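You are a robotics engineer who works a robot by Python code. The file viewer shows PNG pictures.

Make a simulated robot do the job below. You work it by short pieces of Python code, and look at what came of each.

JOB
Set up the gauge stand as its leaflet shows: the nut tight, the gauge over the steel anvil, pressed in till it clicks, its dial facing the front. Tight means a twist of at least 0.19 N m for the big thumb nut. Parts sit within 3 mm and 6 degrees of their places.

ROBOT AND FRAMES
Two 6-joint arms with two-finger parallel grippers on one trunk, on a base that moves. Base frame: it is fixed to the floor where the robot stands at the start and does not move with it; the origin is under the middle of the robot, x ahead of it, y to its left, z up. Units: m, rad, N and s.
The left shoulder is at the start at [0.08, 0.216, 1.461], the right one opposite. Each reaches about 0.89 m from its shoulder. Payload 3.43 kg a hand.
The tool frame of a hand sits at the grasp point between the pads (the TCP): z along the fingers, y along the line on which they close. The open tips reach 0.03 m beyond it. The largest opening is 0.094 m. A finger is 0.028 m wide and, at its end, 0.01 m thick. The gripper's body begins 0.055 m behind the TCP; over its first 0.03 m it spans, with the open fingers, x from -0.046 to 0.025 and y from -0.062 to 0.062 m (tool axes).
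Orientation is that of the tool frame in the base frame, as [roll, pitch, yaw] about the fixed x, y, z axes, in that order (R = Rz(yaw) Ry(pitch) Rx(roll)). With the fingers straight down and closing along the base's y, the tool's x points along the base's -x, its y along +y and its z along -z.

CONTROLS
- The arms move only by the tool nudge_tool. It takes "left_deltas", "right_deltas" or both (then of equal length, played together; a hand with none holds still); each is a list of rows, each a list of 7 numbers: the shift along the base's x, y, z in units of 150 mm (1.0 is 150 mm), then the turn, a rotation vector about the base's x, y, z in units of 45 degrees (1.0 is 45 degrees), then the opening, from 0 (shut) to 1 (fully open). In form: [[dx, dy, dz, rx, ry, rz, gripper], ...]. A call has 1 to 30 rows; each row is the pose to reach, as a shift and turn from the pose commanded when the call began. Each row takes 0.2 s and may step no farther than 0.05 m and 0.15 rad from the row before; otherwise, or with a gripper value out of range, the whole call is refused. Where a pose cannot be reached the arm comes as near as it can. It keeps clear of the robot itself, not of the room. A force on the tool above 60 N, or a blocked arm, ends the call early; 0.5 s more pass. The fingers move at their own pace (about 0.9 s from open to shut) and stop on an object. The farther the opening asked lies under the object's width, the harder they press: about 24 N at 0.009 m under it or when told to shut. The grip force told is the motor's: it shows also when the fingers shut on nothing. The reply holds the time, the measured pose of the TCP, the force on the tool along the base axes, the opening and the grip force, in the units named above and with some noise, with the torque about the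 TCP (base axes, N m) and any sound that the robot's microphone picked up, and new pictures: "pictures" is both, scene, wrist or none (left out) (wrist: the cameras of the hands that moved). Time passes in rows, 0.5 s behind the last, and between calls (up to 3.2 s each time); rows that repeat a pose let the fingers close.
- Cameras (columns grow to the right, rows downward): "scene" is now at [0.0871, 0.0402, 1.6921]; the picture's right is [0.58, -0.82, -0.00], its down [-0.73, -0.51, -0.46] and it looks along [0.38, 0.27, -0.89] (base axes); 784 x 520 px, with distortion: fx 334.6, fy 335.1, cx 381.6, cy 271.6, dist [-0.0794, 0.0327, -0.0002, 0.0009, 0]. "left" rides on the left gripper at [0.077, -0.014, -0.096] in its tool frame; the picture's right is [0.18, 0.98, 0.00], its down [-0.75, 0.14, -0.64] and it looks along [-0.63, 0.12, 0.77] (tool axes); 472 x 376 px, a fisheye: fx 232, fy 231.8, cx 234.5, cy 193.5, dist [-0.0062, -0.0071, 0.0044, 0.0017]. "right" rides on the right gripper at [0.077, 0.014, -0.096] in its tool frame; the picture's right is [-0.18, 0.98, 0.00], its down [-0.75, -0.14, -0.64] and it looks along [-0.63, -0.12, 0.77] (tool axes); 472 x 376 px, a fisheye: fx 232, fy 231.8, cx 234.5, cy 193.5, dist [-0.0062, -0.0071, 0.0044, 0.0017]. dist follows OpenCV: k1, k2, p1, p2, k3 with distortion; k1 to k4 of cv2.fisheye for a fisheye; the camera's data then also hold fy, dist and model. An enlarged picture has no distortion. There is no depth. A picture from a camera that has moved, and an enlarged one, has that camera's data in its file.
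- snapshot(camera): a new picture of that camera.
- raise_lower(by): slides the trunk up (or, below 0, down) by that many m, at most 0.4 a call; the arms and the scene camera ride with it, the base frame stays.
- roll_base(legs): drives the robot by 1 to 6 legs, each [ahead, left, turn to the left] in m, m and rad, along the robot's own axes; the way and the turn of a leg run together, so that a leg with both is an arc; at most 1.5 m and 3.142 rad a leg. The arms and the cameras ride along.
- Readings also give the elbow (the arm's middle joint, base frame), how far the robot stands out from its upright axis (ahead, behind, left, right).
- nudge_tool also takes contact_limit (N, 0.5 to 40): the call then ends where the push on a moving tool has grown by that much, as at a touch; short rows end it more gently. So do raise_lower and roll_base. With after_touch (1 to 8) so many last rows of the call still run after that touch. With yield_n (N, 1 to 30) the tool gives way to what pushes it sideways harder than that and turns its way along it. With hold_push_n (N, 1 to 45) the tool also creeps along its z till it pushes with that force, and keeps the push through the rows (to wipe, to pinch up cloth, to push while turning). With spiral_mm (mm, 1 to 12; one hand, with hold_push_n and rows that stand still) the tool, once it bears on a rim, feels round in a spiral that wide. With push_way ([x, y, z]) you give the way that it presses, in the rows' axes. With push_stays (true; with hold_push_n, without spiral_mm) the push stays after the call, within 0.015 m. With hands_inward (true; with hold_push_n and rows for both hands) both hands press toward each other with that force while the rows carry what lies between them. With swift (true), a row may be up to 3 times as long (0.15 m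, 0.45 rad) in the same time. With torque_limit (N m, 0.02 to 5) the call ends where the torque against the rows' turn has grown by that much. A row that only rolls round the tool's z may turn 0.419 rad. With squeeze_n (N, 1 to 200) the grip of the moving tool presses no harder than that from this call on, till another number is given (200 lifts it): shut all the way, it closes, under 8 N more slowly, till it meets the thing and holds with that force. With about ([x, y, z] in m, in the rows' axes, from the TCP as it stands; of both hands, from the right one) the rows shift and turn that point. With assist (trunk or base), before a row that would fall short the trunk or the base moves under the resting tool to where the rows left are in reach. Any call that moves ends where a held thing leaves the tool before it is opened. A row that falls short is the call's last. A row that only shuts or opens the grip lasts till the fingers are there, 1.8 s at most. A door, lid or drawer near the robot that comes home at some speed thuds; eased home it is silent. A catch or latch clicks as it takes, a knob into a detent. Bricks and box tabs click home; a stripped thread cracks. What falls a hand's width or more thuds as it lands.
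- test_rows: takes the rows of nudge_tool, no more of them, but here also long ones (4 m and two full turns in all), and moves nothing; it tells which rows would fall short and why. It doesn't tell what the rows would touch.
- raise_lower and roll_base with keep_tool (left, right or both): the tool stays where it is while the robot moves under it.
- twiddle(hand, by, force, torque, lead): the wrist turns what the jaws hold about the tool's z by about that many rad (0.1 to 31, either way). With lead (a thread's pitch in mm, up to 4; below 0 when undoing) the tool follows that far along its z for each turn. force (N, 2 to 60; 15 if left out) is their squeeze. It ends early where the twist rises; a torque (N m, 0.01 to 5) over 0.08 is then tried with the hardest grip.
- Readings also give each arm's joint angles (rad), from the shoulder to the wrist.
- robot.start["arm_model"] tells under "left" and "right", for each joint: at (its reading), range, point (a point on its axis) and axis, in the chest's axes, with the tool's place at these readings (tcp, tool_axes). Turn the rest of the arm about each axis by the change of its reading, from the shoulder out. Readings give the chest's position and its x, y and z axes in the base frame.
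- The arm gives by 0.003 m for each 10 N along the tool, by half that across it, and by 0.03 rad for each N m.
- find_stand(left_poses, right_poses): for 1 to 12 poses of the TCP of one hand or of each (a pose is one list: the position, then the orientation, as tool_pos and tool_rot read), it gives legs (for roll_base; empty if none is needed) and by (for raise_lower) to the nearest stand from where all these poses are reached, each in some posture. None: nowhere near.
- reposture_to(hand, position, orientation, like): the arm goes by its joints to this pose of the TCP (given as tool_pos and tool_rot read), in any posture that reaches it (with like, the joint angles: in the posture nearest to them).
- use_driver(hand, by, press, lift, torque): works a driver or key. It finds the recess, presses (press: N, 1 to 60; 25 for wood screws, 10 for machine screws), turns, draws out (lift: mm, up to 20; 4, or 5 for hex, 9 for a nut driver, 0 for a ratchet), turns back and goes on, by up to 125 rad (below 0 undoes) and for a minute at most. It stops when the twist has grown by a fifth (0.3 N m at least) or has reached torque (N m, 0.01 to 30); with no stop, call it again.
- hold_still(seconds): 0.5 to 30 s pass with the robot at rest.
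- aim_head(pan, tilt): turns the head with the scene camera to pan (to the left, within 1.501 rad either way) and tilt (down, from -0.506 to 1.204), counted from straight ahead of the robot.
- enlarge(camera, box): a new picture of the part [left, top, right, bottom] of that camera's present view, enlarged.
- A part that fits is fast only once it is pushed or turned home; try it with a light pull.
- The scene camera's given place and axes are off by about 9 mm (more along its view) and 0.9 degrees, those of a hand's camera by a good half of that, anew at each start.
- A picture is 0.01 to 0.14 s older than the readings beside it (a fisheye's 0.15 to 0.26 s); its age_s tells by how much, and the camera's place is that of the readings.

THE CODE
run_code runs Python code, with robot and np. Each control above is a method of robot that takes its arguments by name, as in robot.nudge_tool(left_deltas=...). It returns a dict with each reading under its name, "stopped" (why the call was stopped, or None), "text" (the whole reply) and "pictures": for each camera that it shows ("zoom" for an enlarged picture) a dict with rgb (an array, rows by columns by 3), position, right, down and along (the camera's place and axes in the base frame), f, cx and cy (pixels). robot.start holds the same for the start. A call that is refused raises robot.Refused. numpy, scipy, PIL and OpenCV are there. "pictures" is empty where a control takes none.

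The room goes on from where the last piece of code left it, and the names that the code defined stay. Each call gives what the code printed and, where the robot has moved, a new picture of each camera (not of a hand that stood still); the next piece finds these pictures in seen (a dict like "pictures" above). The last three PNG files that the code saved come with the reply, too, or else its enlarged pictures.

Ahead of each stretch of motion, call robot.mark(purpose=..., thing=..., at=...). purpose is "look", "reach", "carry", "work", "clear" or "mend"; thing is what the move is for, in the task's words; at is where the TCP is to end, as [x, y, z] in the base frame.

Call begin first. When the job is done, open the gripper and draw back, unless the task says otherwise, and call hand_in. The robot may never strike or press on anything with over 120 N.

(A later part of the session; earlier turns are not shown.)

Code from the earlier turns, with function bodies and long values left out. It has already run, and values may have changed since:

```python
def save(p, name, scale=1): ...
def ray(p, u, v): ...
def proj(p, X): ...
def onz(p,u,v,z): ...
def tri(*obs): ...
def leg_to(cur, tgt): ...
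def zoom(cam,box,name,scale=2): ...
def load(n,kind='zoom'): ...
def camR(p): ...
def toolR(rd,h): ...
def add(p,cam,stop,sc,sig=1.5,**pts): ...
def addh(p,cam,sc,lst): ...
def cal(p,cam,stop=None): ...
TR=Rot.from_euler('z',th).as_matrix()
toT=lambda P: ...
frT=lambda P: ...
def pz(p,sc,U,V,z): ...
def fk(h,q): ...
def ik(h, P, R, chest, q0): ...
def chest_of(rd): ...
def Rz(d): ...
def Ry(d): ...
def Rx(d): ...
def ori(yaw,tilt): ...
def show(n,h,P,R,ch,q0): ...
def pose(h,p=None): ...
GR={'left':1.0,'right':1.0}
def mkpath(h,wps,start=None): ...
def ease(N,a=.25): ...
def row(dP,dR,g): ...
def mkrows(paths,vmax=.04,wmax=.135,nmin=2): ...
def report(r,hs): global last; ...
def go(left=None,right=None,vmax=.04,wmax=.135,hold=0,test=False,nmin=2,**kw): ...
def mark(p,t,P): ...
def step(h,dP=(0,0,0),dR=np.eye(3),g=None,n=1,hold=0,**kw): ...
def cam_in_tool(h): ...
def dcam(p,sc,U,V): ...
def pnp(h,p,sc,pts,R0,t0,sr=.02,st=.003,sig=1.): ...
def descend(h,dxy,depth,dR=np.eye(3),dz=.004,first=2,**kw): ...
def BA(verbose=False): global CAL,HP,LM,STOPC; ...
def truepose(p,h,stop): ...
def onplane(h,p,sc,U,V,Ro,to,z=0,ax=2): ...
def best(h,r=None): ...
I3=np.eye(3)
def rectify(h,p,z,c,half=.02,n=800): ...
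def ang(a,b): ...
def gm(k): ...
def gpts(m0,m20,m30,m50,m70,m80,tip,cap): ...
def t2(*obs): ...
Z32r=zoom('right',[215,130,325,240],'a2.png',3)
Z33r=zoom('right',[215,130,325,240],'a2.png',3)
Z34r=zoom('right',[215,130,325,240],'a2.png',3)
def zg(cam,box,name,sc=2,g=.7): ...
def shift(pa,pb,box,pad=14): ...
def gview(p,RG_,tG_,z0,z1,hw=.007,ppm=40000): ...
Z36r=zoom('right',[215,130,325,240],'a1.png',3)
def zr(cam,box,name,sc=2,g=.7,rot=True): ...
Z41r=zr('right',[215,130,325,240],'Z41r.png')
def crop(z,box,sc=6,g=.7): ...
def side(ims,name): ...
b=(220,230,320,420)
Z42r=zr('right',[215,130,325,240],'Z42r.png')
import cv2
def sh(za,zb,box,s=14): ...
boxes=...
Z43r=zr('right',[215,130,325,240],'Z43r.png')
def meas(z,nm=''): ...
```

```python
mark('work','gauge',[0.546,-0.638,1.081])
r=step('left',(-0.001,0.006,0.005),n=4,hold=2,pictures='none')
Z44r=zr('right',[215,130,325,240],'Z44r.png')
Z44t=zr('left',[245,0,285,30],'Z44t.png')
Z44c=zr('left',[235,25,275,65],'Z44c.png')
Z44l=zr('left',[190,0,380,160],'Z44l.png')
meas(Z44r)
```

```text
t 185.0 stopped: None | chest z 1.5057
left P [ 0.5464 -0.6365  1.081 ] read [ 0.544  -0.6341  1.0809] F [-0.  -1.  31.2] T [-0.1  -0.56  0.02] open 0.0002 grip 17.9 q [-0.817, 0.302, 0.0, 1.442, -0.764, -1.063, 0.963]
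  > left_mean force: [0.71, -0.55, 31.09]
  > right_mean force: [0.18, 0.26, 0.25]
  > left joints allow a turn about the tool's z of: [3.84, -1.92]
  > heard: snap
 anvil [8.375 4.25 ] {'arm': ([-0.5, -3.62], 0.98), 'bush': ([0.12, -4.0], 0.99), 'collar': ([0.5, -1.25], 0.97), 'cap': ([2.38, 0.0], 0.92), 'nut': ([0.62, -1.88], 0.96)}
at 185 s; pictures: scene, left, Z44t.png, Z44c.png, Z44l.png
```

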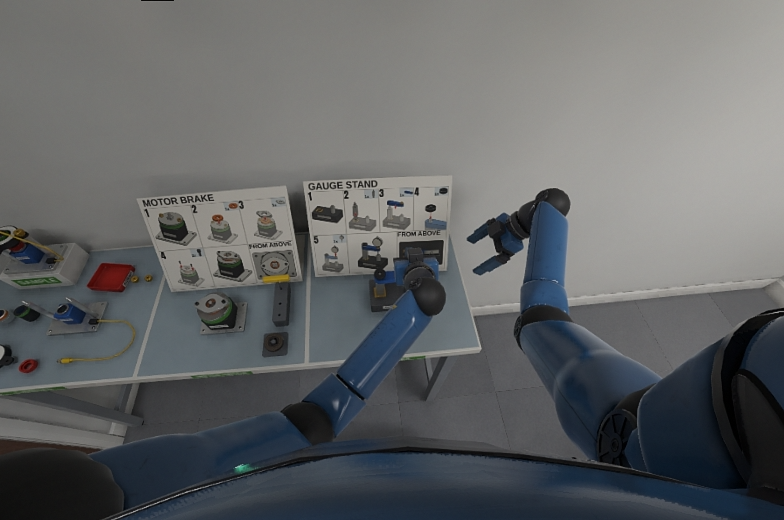

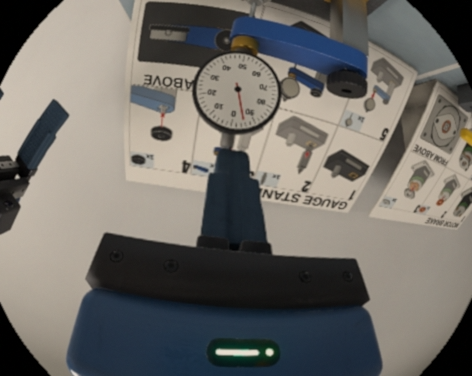

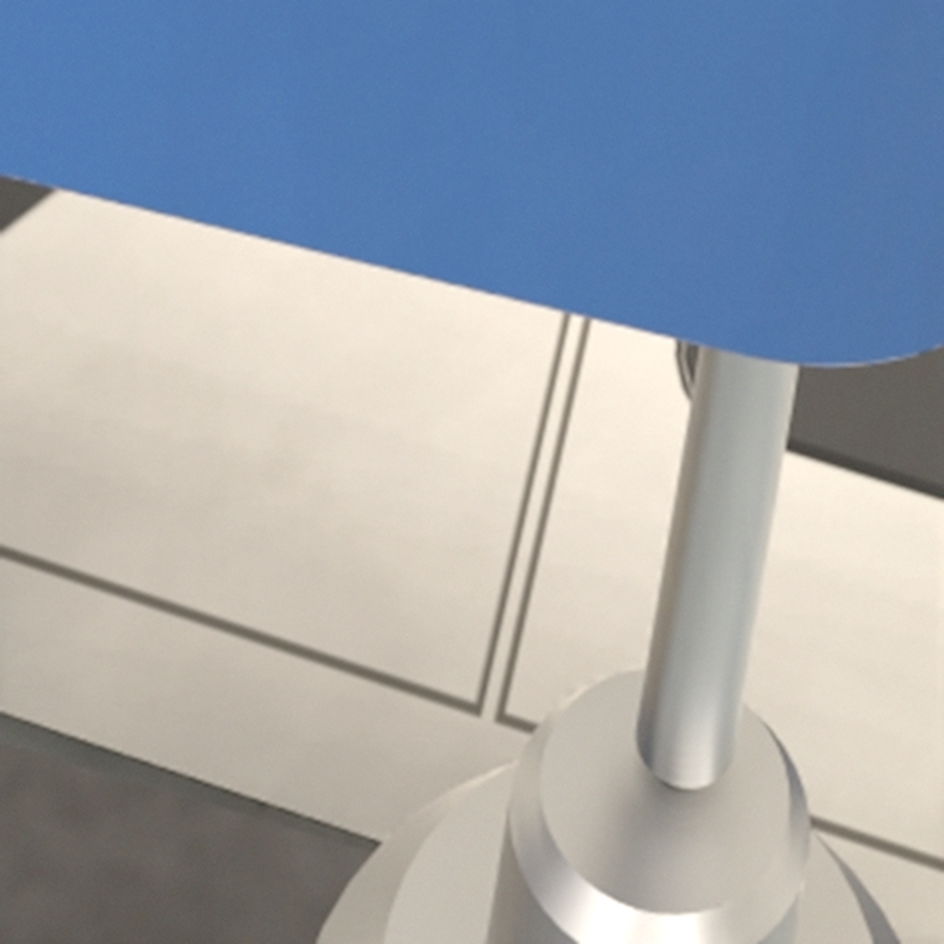

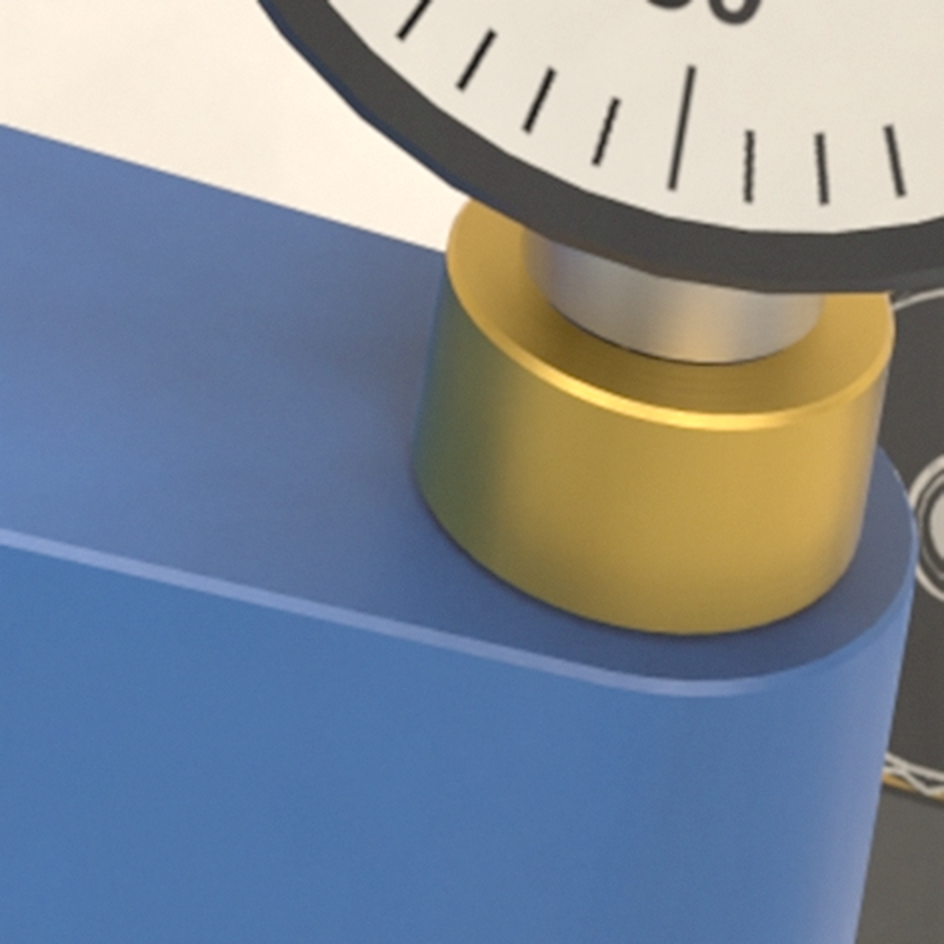

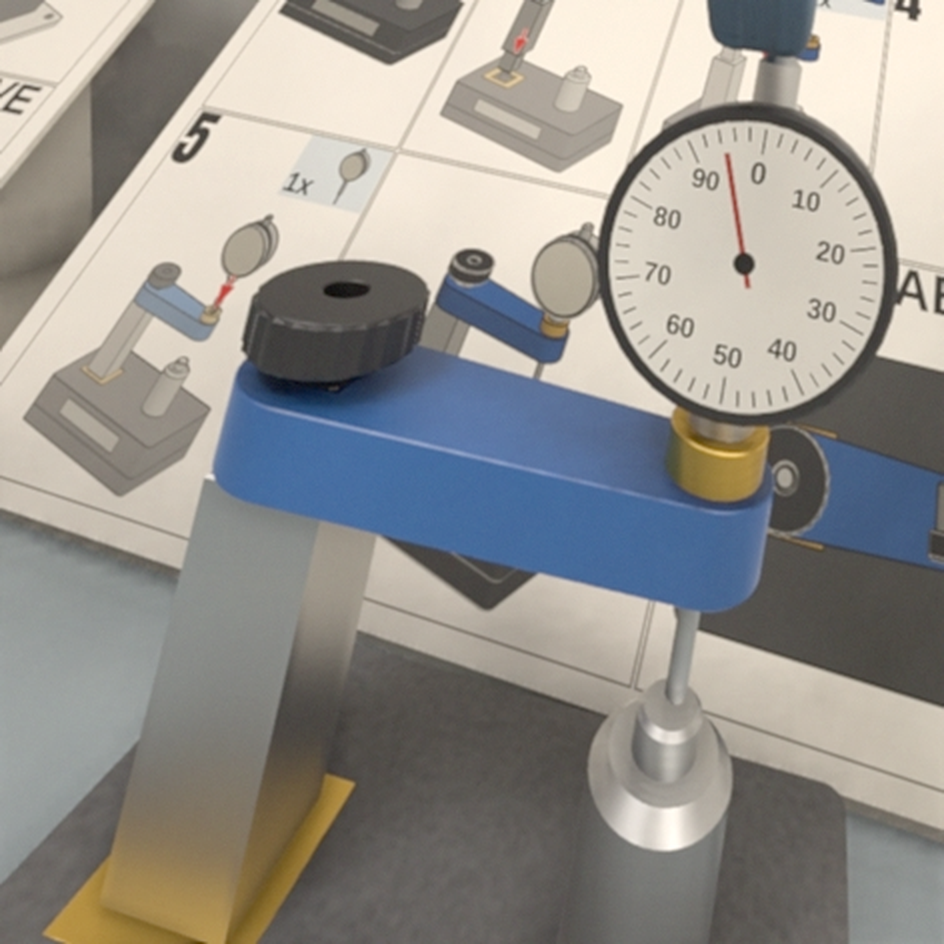

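```python
mark('reach','gauge',[0.547,-0.640,1.075])
rows=[row(np.array(p),I3,g) for p,g in [((0,-0.0008,0.007),0),((0,-0.0016,0.014),0),((0,-0.0024,0.021),0),((0,-0.004,0.025),0),((0,-0.0055,0.025),0.28)]]
r=robot.nudge_tool(left_deltas=rows,pictures='none'); GR['left']=0.28; report(r,['left'])
Z45r=zr('right',[215,130,325,240],'Z45r.png')
Z45c=zr('left',[235,20,275,60],'Z45c.png')
Z45l=zr('left',[170,0,370,190],'Z45l.png')
meas(Z45r)
```

```text
t 186.5 stopped: None | chest z 1.5053
left P [ 0.5461 -0.6381  1.0872] read [ 0.5459 -0.6368  1.087 ] F [ 0.5 -0.4  0.3] T [ 0.03 -0.    0.03] open 0.0263 grip 0.0 q [-0.82, 0.318, 0.0, 1.468, -0.728, -1.126, 0.913]
  > left joints allow a turn about the tool's z of: [3.84, -2.094]
 anvil [0.5 1.5] {'arm': ([-0.5, -4.38], 0.99), 'bush': ([-0.38, -4.62], 0.99), 'collar': ([0.0, -1.75], 0.97), 'cap': ([0.38, -0.62], 0.96), 'nut': ([0.38, -0.88], 0.99)}
at 187 s; pictures: scene, left, Z45r.png, Z45c.png, Z45l.png
```

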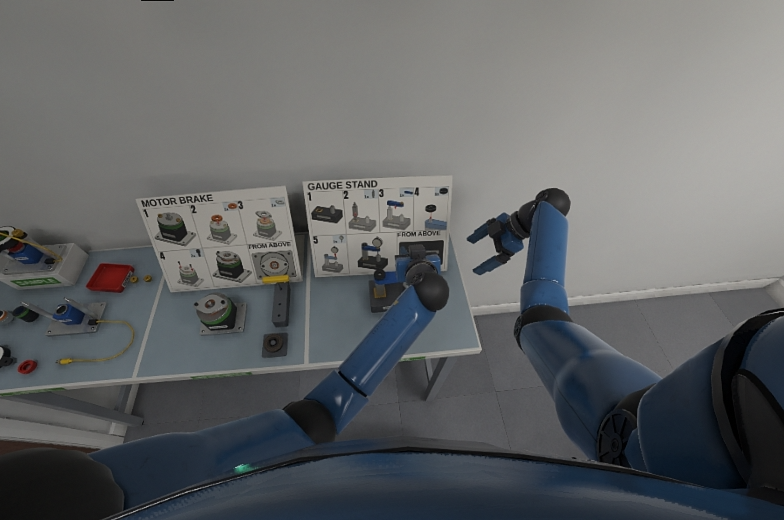

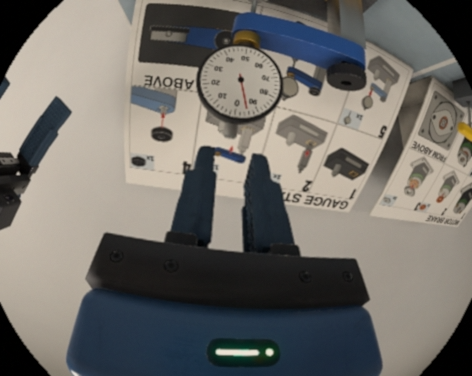

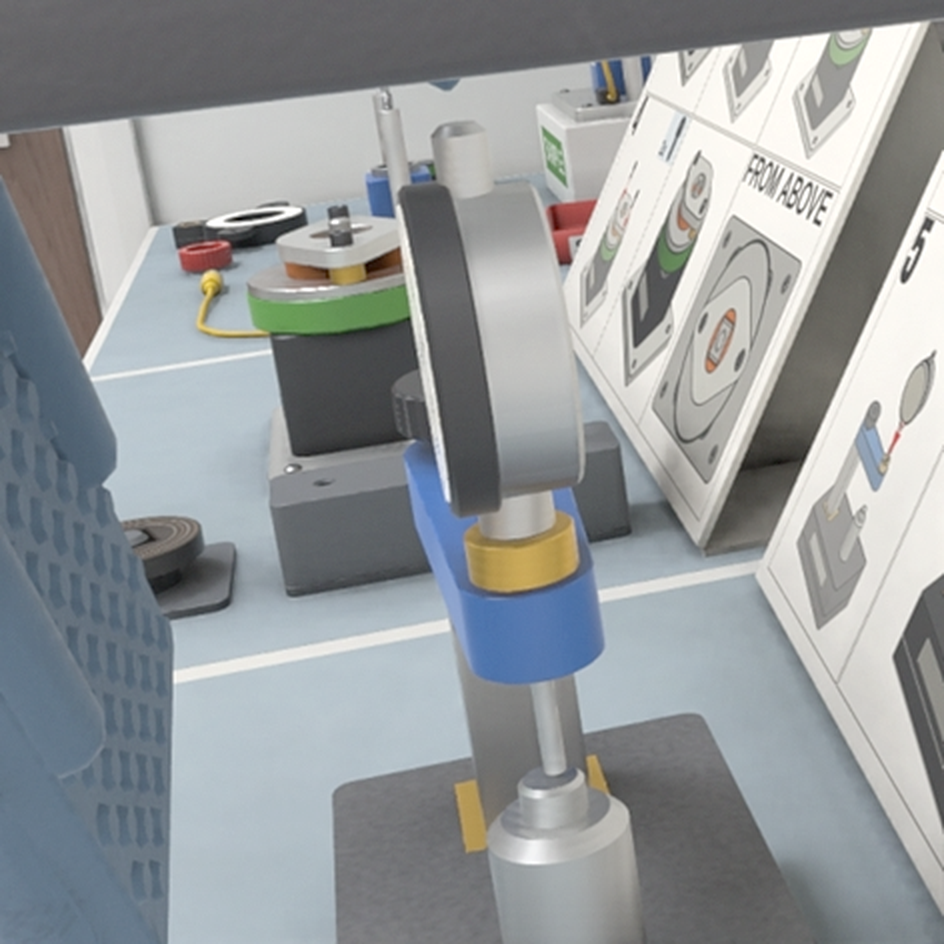

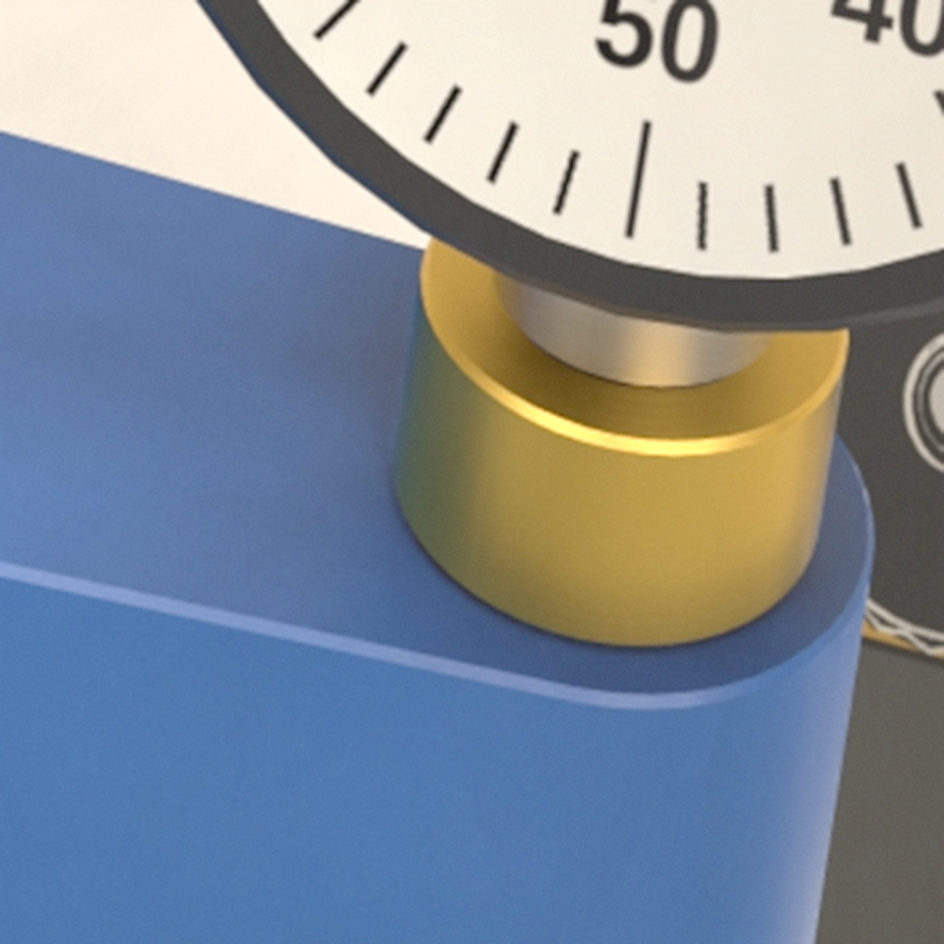

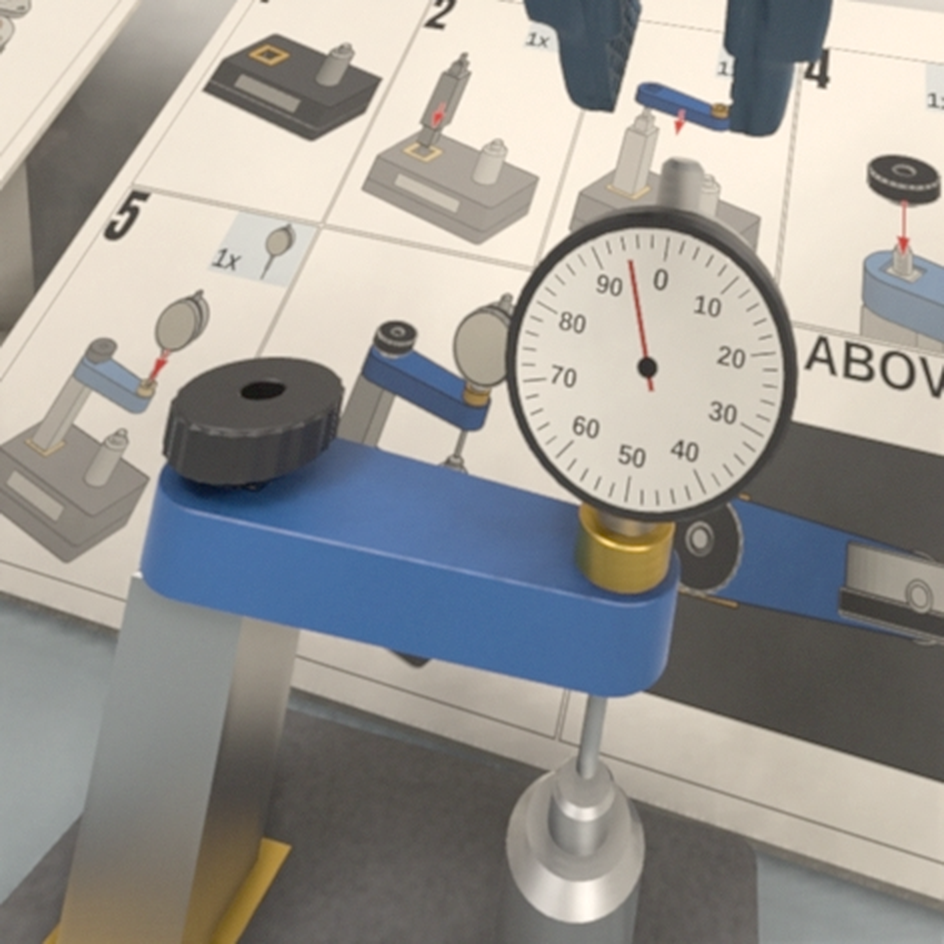

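```python
mark('reach','gauge',[0.5475,-0.640,1.074])
rows=[row(np.array(p),I3,g) for p,g in [((0.001,-0.0018,-0.006),0.28),((0.0017,-0.0024,-0.0125),0.28),((0.0017,-0.0024,-0.0125),0)]]
r=robot.nudge_tool(left_deltas=rows,squeeze_n=8,pictures='none'); GR['left']=0; report(r,['left'])
Z46r=zr('right',[215,130,325,240],'Z46r.png'); meas(Z46r,'gripped')
if 0.005<r['left_opening']<0.013 and np.linalg.norm(r['left_force'])<5:
    mark('work','gauge',[0.5475,-0.638,1.077])
    r=step('left',(0,0.002,0.0035),n=2,hold=2,pictures='none')
    Z47r=zr('right',[215,130,325,240],'Z47r.png'); meas(Z47r,'pulled')
    Z47l=zr('left',[170,0,370,190],'Z47l.png')
    side([crop(z,b,4) for z in (Z36r,Z45r,Z46r,Z47r)],'cmp.png')
```

```text
t 189.8 stopped: None | chest z 1.5053
left P [ 0.5491 -0.6398  1.0775] read [ 0.5477 -0.6404  1.0757] F [ 0.4 -1.7 -0.4] T [-0.08  0.01 -0.05] open 0.0085 grip 16.3 q [-0.82, 0.321, 0.0, 1.424, -0.738, -1.096, 0.941]
  > left joints allow a turn about the tool's z of: [3.84, -1.92]
gripped anvil [ 0.    -0.375] {'arm': ([-0.38, -6.25], 0.98), 'bush': ([0.0, -6.75], 0.99), 'collar': ([0.25, -3.88], 0.97), 'cap': ([4.0, 13.38], 0.67), 'nut': ([1.12, -0.12], 0.98)}
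t 190.6 stopped: None | chest z 1.5053
left P [ 0.5482 -0.638   1.0799] read [ 0.5479 -0.6376  1.0777] F [ 0.5  0.2 -3.1] T [-0.03  0.03 -0.01] open 0.0085 grip 16.7 q [-0.817, 0.318, 0.0, 1.438, -0.733, -1.103, 0.93]
  > left_mean force: [-0.23, -0.28, -3.15]
  > right_mean force: [0.18, 0.09, -0.36]
  > left joints allow a turn about the tool's z of: [3.84, -2.094]
pulled anvil [-1.125 -0.125] {'arm': ([-1.25, -14.5], 0.94), 'bush': ([-1.25, -16.12], 0.98), 'collar': ([-1.25, -13.25], 0.96), 'cap': ([1.38, 3.0], 0.67), 'nut': ([1.0, -0.75], 0.96)}
at 191 s; pictures: scene, left, Z47r.png, Z47l.png, cmp.png
```

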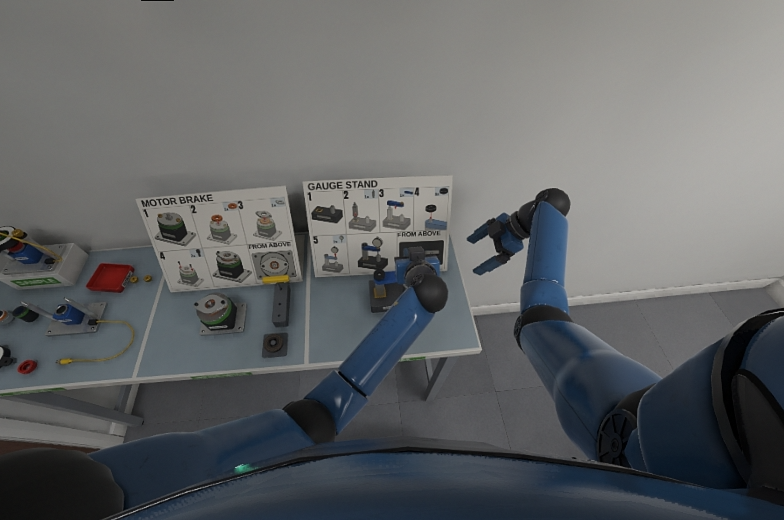

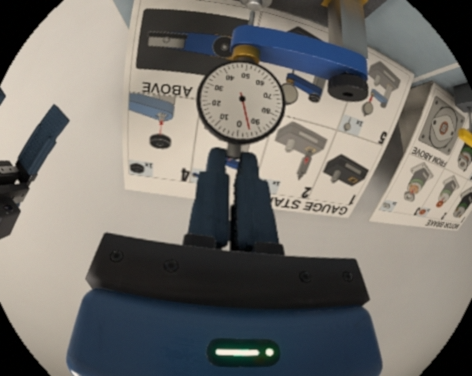

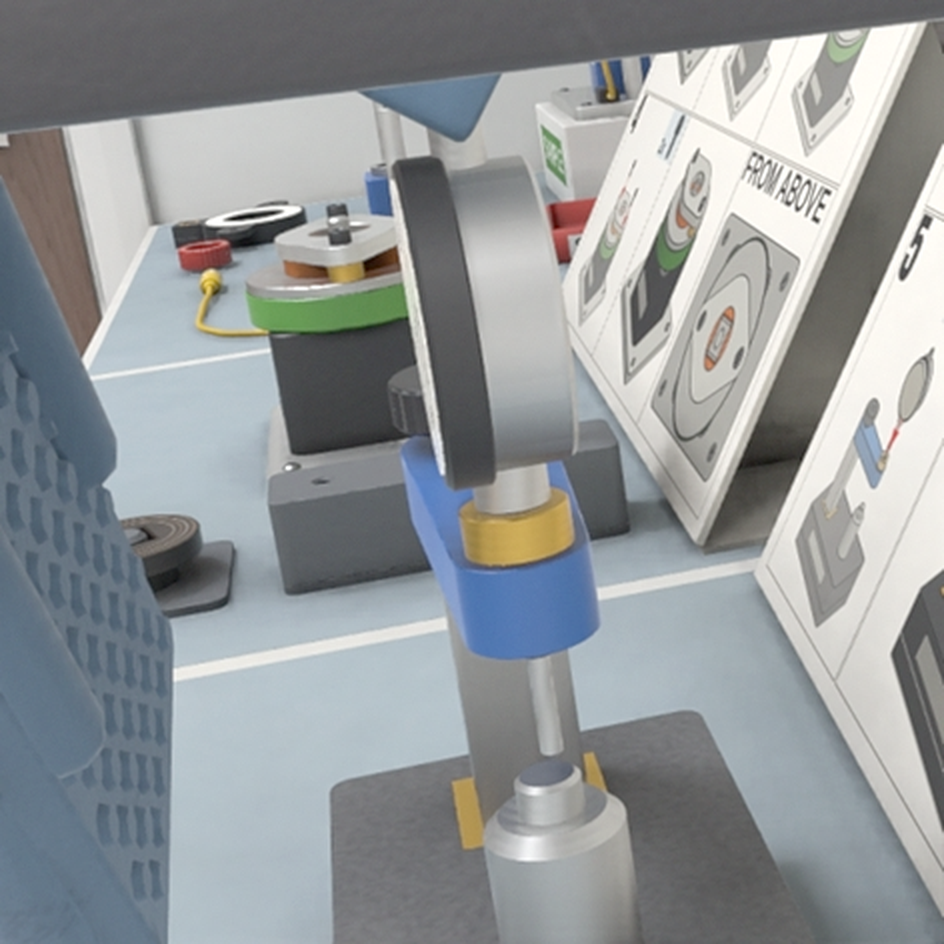

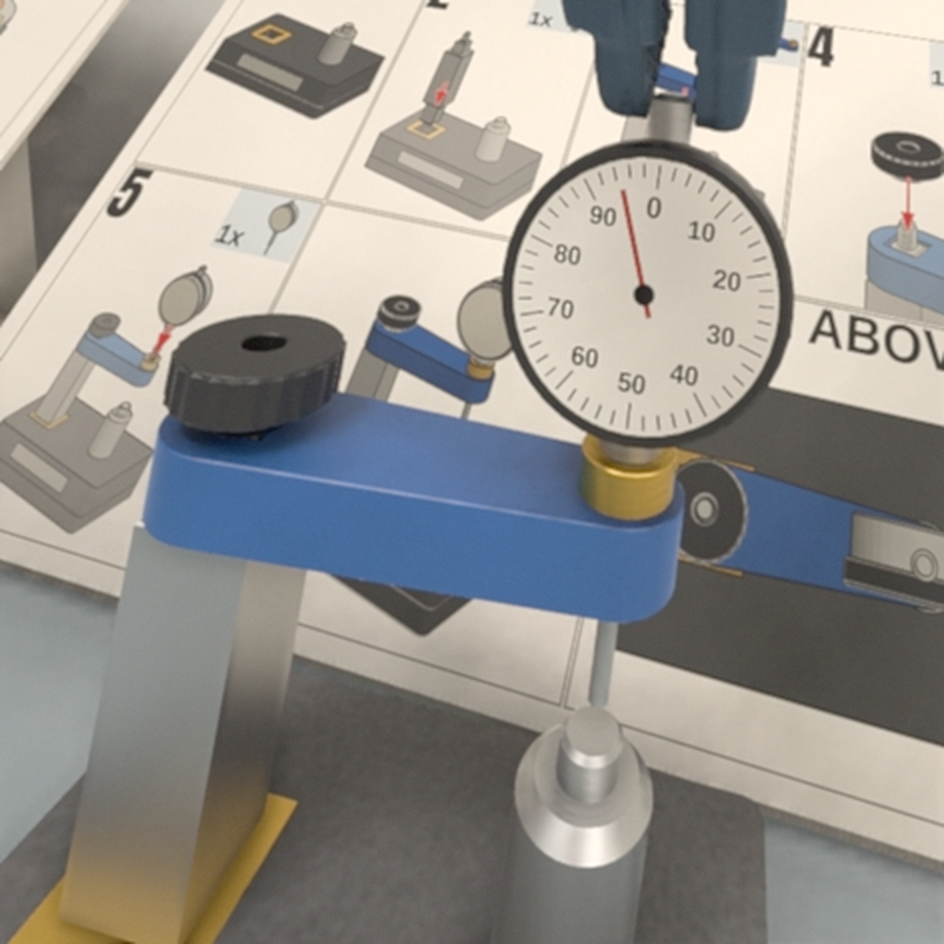

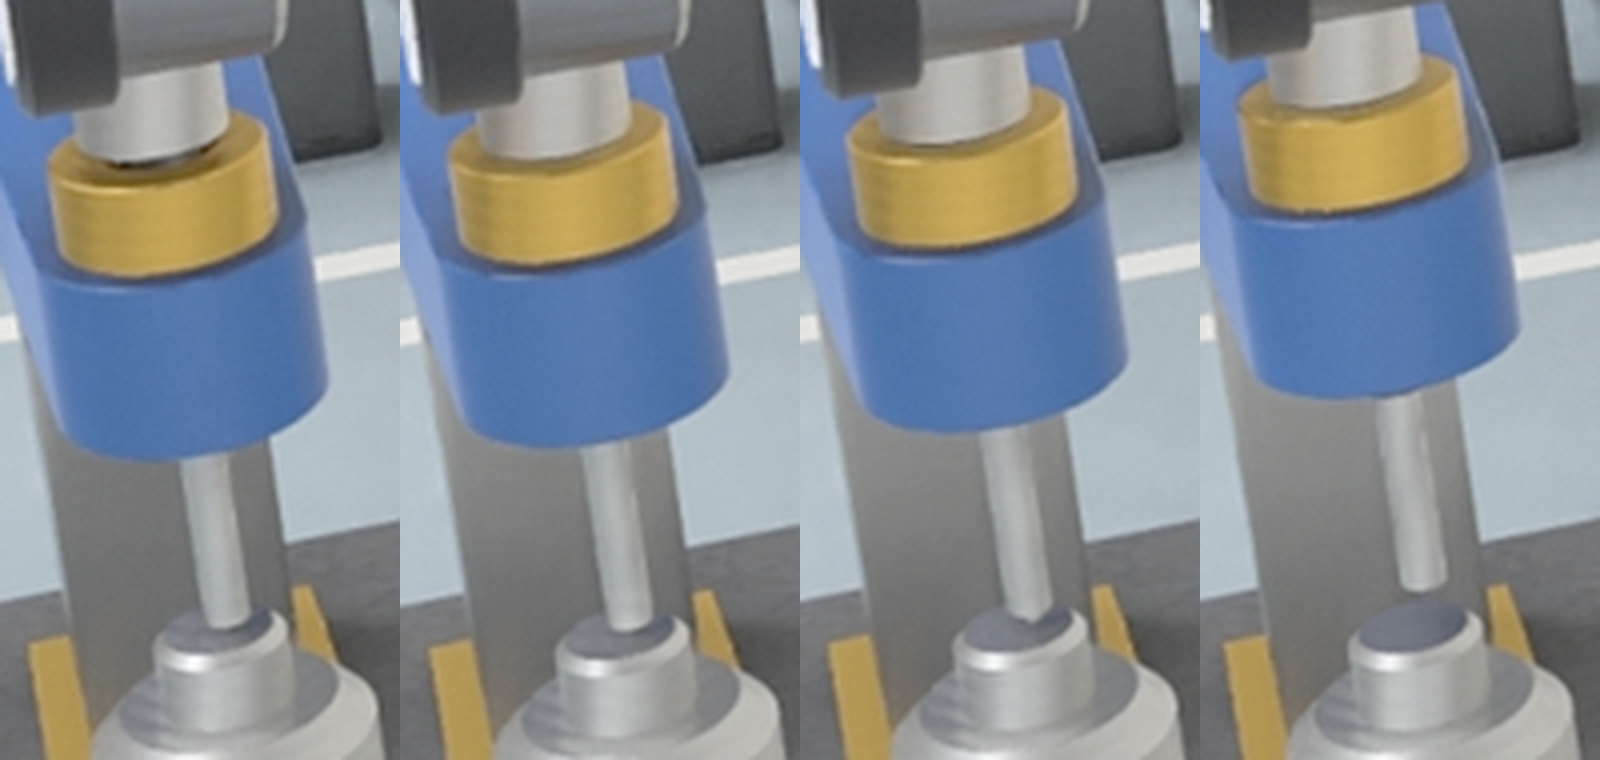

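```python
mark('clear','gauge',[0.5475,-0.641,1.074])
rows=[row(np.array(p),I3,g) for p,g in [((0,-0.0015,-0.0025),0),((-0.0002,-0.003,-0.005),0),((-0.0002,-0.003,-0.005),0.5)]]
r=robot.nudge_tool(left_deltas=rows,pictures='none'); GR['left']=0.5; report(r,['left'])
Z48r=zr('right',[215,130,325,240],'Z48r.png'); meas(Z48r,'released')
Z48n=zr('left',[295,70,365,130],'Z48n.png',g=.5)
Z48m=zr('right',[265,180,290,205],'Z48m.png',g=.5)
```

```text
t 191.9 stopped: None | chest z 1.5053
left P [ 0.5485 -0.6405  1.0757] read [ 0.5477 -0.6401  1.0736] F [-0.4  0.6  0. ] T [-0.01  0.03 -0.01] open 0.0474 grip 0.1 q [-0.82, 0.323, 0.0, 1.419, -0.74, -1.094, 0.944]
  > left joints allow a turn about the tool's z of: [3.84, -1.92]
released anvil [0. 0.] {'arm': ([0.12, -4.75], 0.98), 'bush': ([0.5, -5.25], 0.99), 'collar': ([1.0, -2.38], 0.97), 'cap': ([6.12, 20.0], 0.7), 'nut': ([1.0, -0.62], 0.98)}
at 192 s; pictures: scene, left, Z48r.png, Z48n.png, Z48m.png
```

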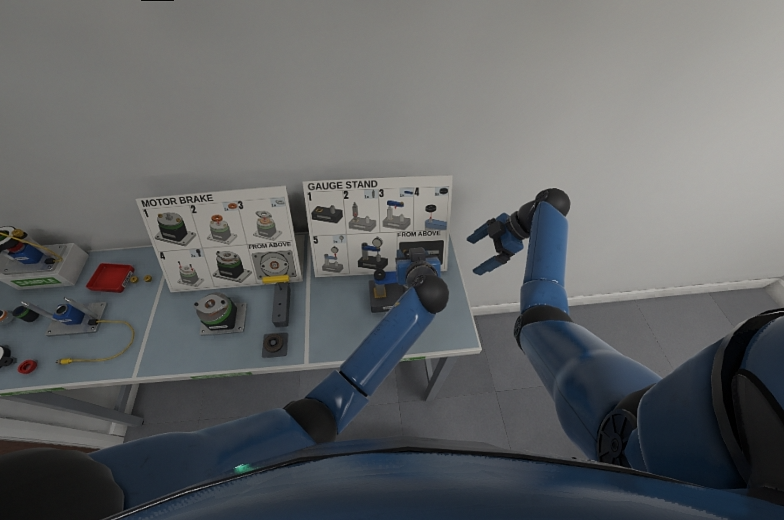

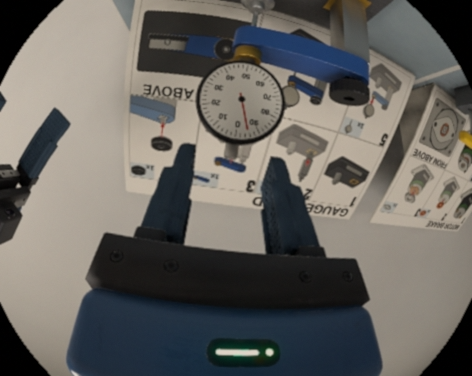

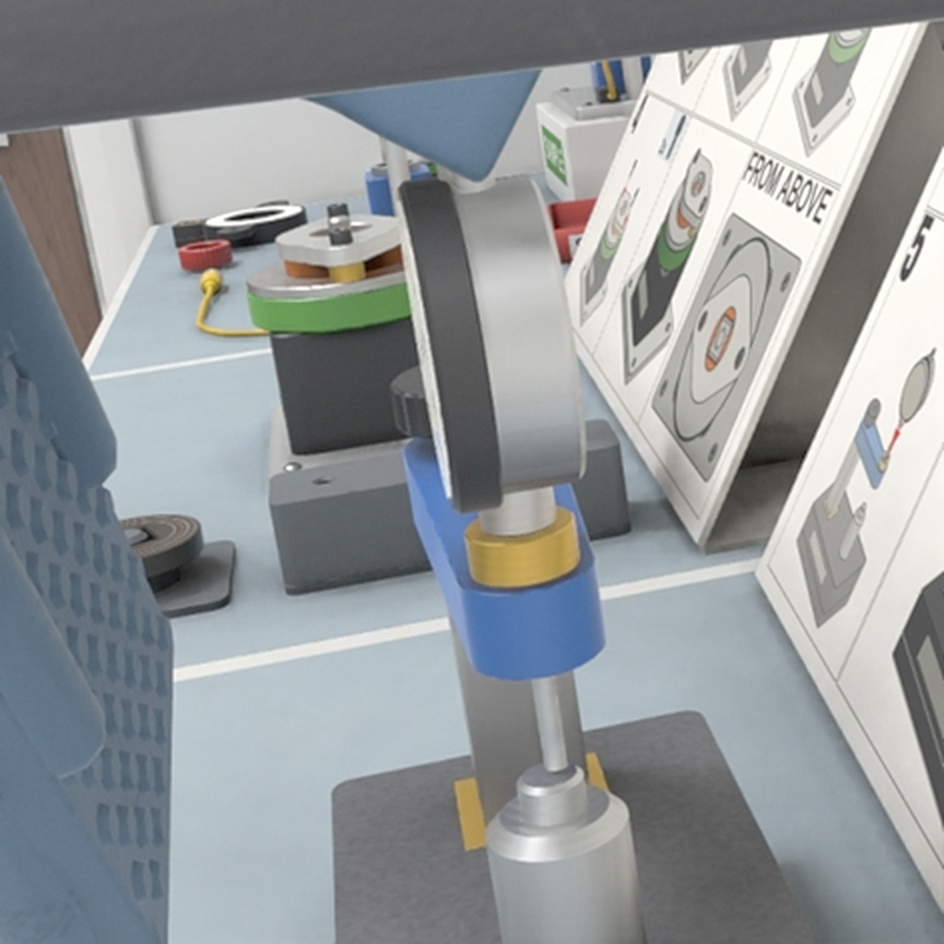

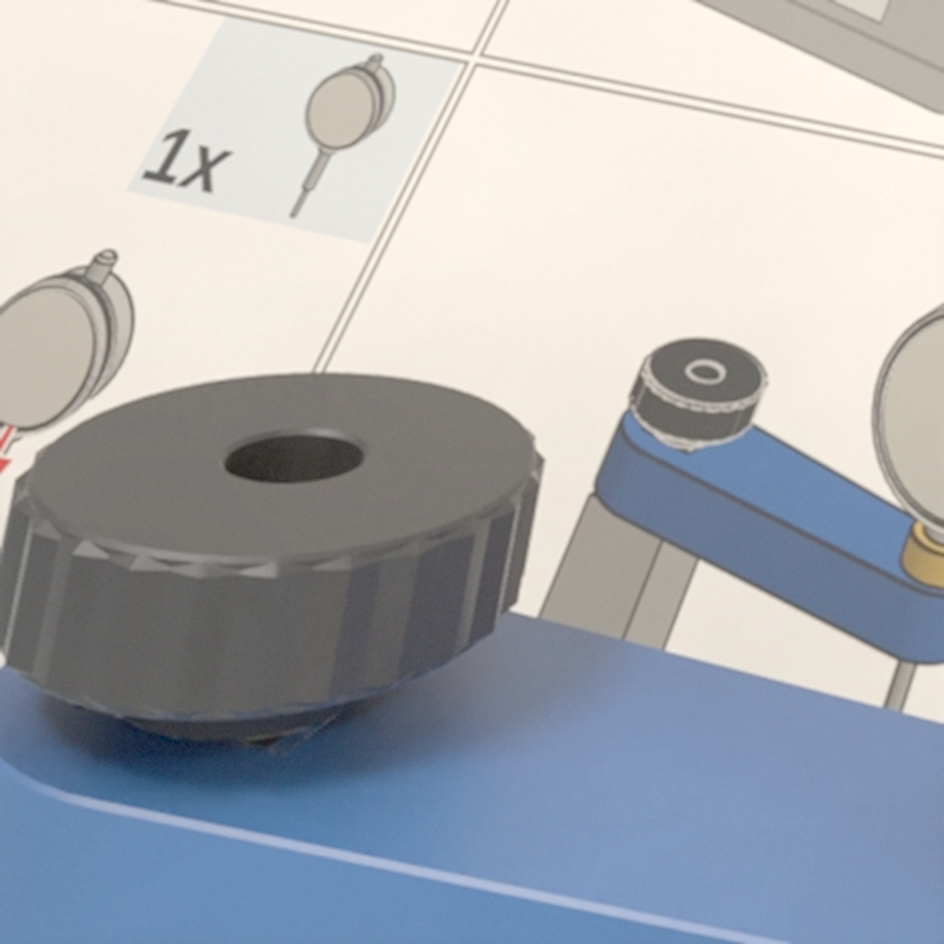

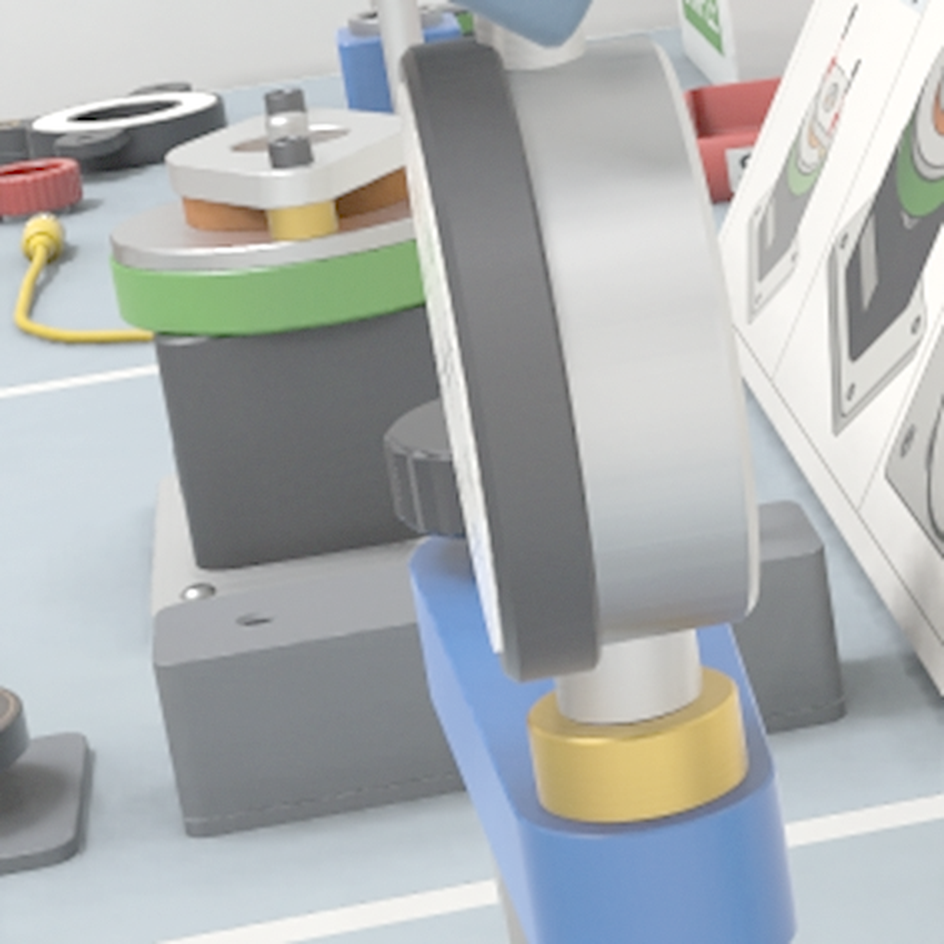

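```python
Lw=[(np.array([0.515,-0.635,1.105]),ori(0,55),0.8),(np.array([0.42,-0.50,1.16]),ori(0,50),1.0)]
Pr,Rr=pose('right')
Rw=[(Pr+np.array([-0.08,-0.03,0.06]),Rr,1.0)]
rows=go(left=Lw,right=Rw,test=True)
```

```text
rows 9
right hand would fall short: row 5, 6, 7, 8, 9 (row 5: joint 5 at its end (1 is at the shoulder); short by 0.004 m and 0.0 rad; no clear posture reaches the last pose from here; it does with the base -0.071 m ahead and 0.071 to the left; it does with the tool turned by [0.157, -0.14, -0.157] rad about the base axes; with assist the robot looks for a place from which the rows are in reach)
at 192 s; pictures: scene
```

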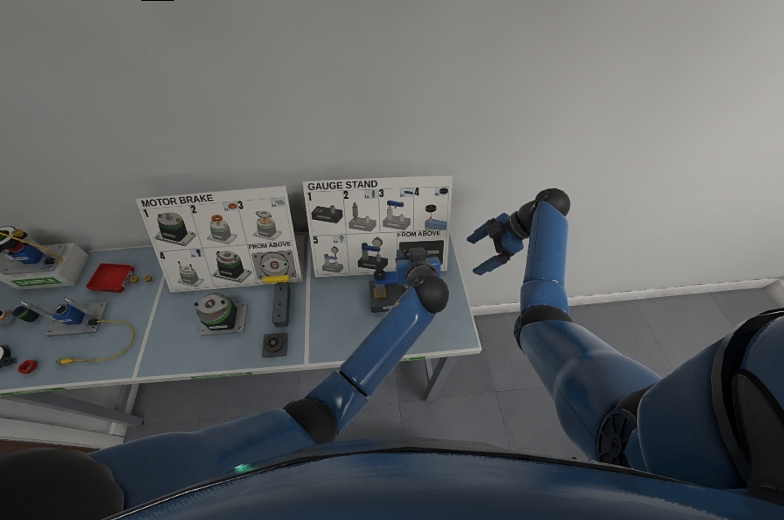

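```python
Rw=[(Pr+np.array([-0.10,-0.01,0.0]),ori(70,30),1.0)]
rows=mkrows({'left':mkpath('left',Lw),'right':mkpath('right',Rw)},.04,.135,2)
tx=robot.test_rows(**rows)['text']; print(tx)
if 'fall short' not in tx or 'no row' in tx:
    mark('clear','gauge stand',Lw[-1][0])
    r=go(left=Lw,right=Rw,pictures='none')
    Z50s=zr('scene',[350,225,450,320],'Z50s.png',rot=False)
    print(robot.snapshot(camera='right')['text'])
```

```text
every row is in reach
rows 9
t 194.2 stopped: None | chest z 1.5053
left P [ 0.4207 -0.4998  1.1596] read [ 0.419  -0.5013  1.1575] F [0.  0.  0.5] T [-0.01 -0.02  0.01] open 0.0943 grip 0.0 q [-0.785, -0.091, 0.0, 2.262, -0.572, -1.48, 0.627]
right P [ 0.4696 -0.8405  1.0486] read [ 0.4703 -0.8404  1.0479] F [-0.1 -0.3  0.5] T [ 0.   -0.02  0.02] open 0.0931 grip 0.0 q [0.508, 0.223, 0.0, 1.67, 0.555, -1.925, -1.539]
  > left joints allow a turn about the tool's z of: [3.491, -2.269]
  > right joints allow a turn about the tool's z of: [4.538, -1.396]
  miss mm [ 0.7  0.2 -0.4] deg [-0.16 -0.14  0.02]
  miss mm [ 0.1 -0.  -0.4] deg [ 0.12 -0.09  0.04]
taken
at 194 s; pictures: scene, right, left, Z50s.png
```

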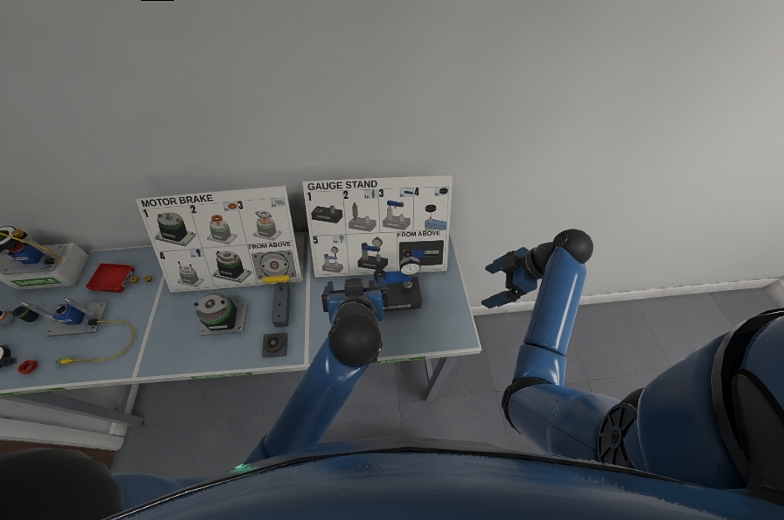

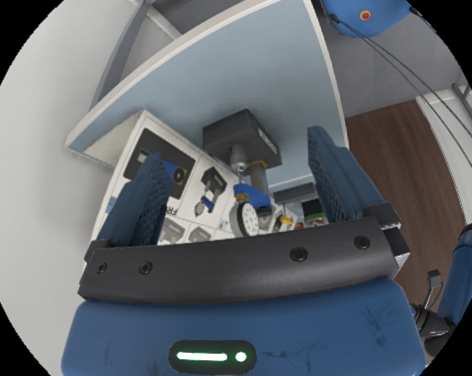

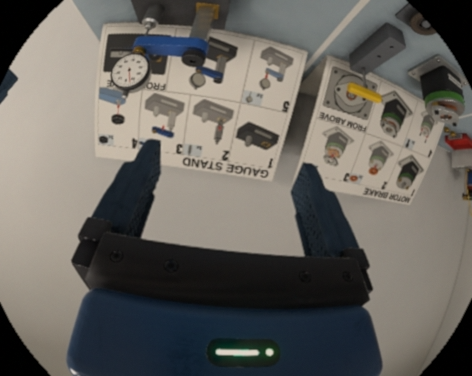

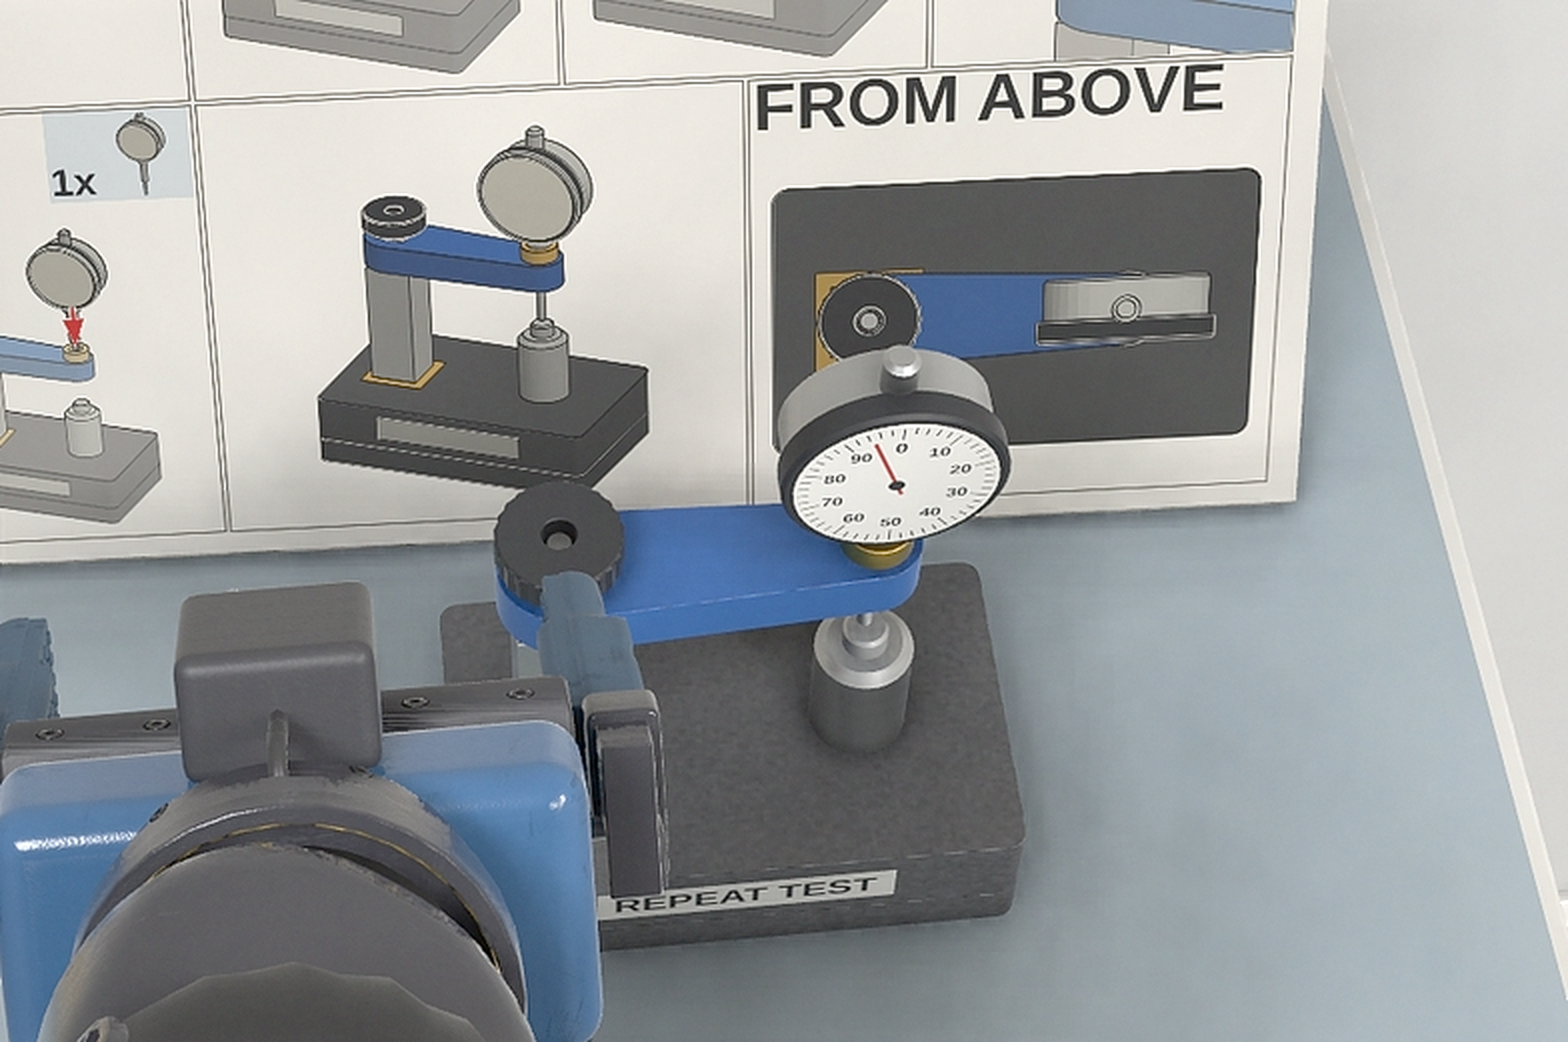

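```python
Z51r=zr('right',[195,105,300,245],'Z51r.png')
Z51l=zr('left',[100,0,230,110],'Z51l.png')
Z51s=zr('scene',[392,252,428,312],'Z51s.png',rot=False,g=1)
# dial heading from the outline of the white face, in three cameras
from scipy.optimize import least_squares
def rays(z,cam,uv):
    try: c=cal(z,cam)
    except Exception as e: c=z
    d=np.stack([(uv[:,0]-c['cx'])/c['f'],(uv[:,1]-c['cy'])/c.get('fy',c['f']),np.ones(len(uv))],1)@np.array([c['right'],c['down'],c['along']])
    return toT(c['position']),d@TR
def face(z,cam):
    im=np.asarray(z['rgb']).astype(np.uint8); g=cv2.cvtColor(im,cv2.COLOR_RGB2GRAY)
    c=cal(z,cam); v=frT(np.array([0.553,-0.641,1.017]))-np.array(c['position']); u=np.array([v@c['right'],v@c['down']])/(v@np.array(c['along']))*c['f']+[c['cx'],c['cy']]
    ref=np.percentile(g[int(u[1])-12:int(u[1])+12,int(u[0])-12:int(u[0])+12],80)
    cs,_=cv2.findContours((g>0.6*ref).astype(np.uint8),cv2.RETR_LIST,cv2.CHAIN_APPROX_NONE)
    cs=[k for k in cs if cv2.contourArea(k)>1500 and cv2.pointPolygonTest(k,(float(u[0]),float(u[1])),False)>0]
    k=cv2.convexHull(min(cs,key=cv2.contourArea))[:,0].astype(float); o,d=rays(z,cam,k)
    def res(p):
        n=np.array([np.cos(p[0]),np.sin(p[0]),0]); C=np.array([0.553,p[1],p[2]]); t=((C-o)@n)/(d@n); return (np.linalg.norm(o+d*t[:,None]-C,axis=1)-p[3])*1000
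    s=least_squares(res,[0,-0.641,1.017,0.023],loss='soft_l1',f_scale=.1); print(cam,'yaw deg',round(np.degrees(s.x[0]),2),s.x[1:].round(4),'rms mm',np.sqrt((s.fun**2).mean()).round(3))
for z,cn in ((Z51s,'scene'),(Z51l,'left'),(Z51r,'right')):
    try: face(z,cn)
    except Exception as e: print(cn,'failed',e)
```

```text
scene yaw deg 0.43 [-0.6413  1.0149  0.0253] rms mm 0.131
left yaw deg 0.59 [-0.6388  1.0174  0.0249] rms mm 0.048
right yaw deg 1.21 [-0.6378  1.0142  0.0252] rms mm 0.454
at 194 s; pictures: Z51r.png, Z51l.png, Z51s.png
```

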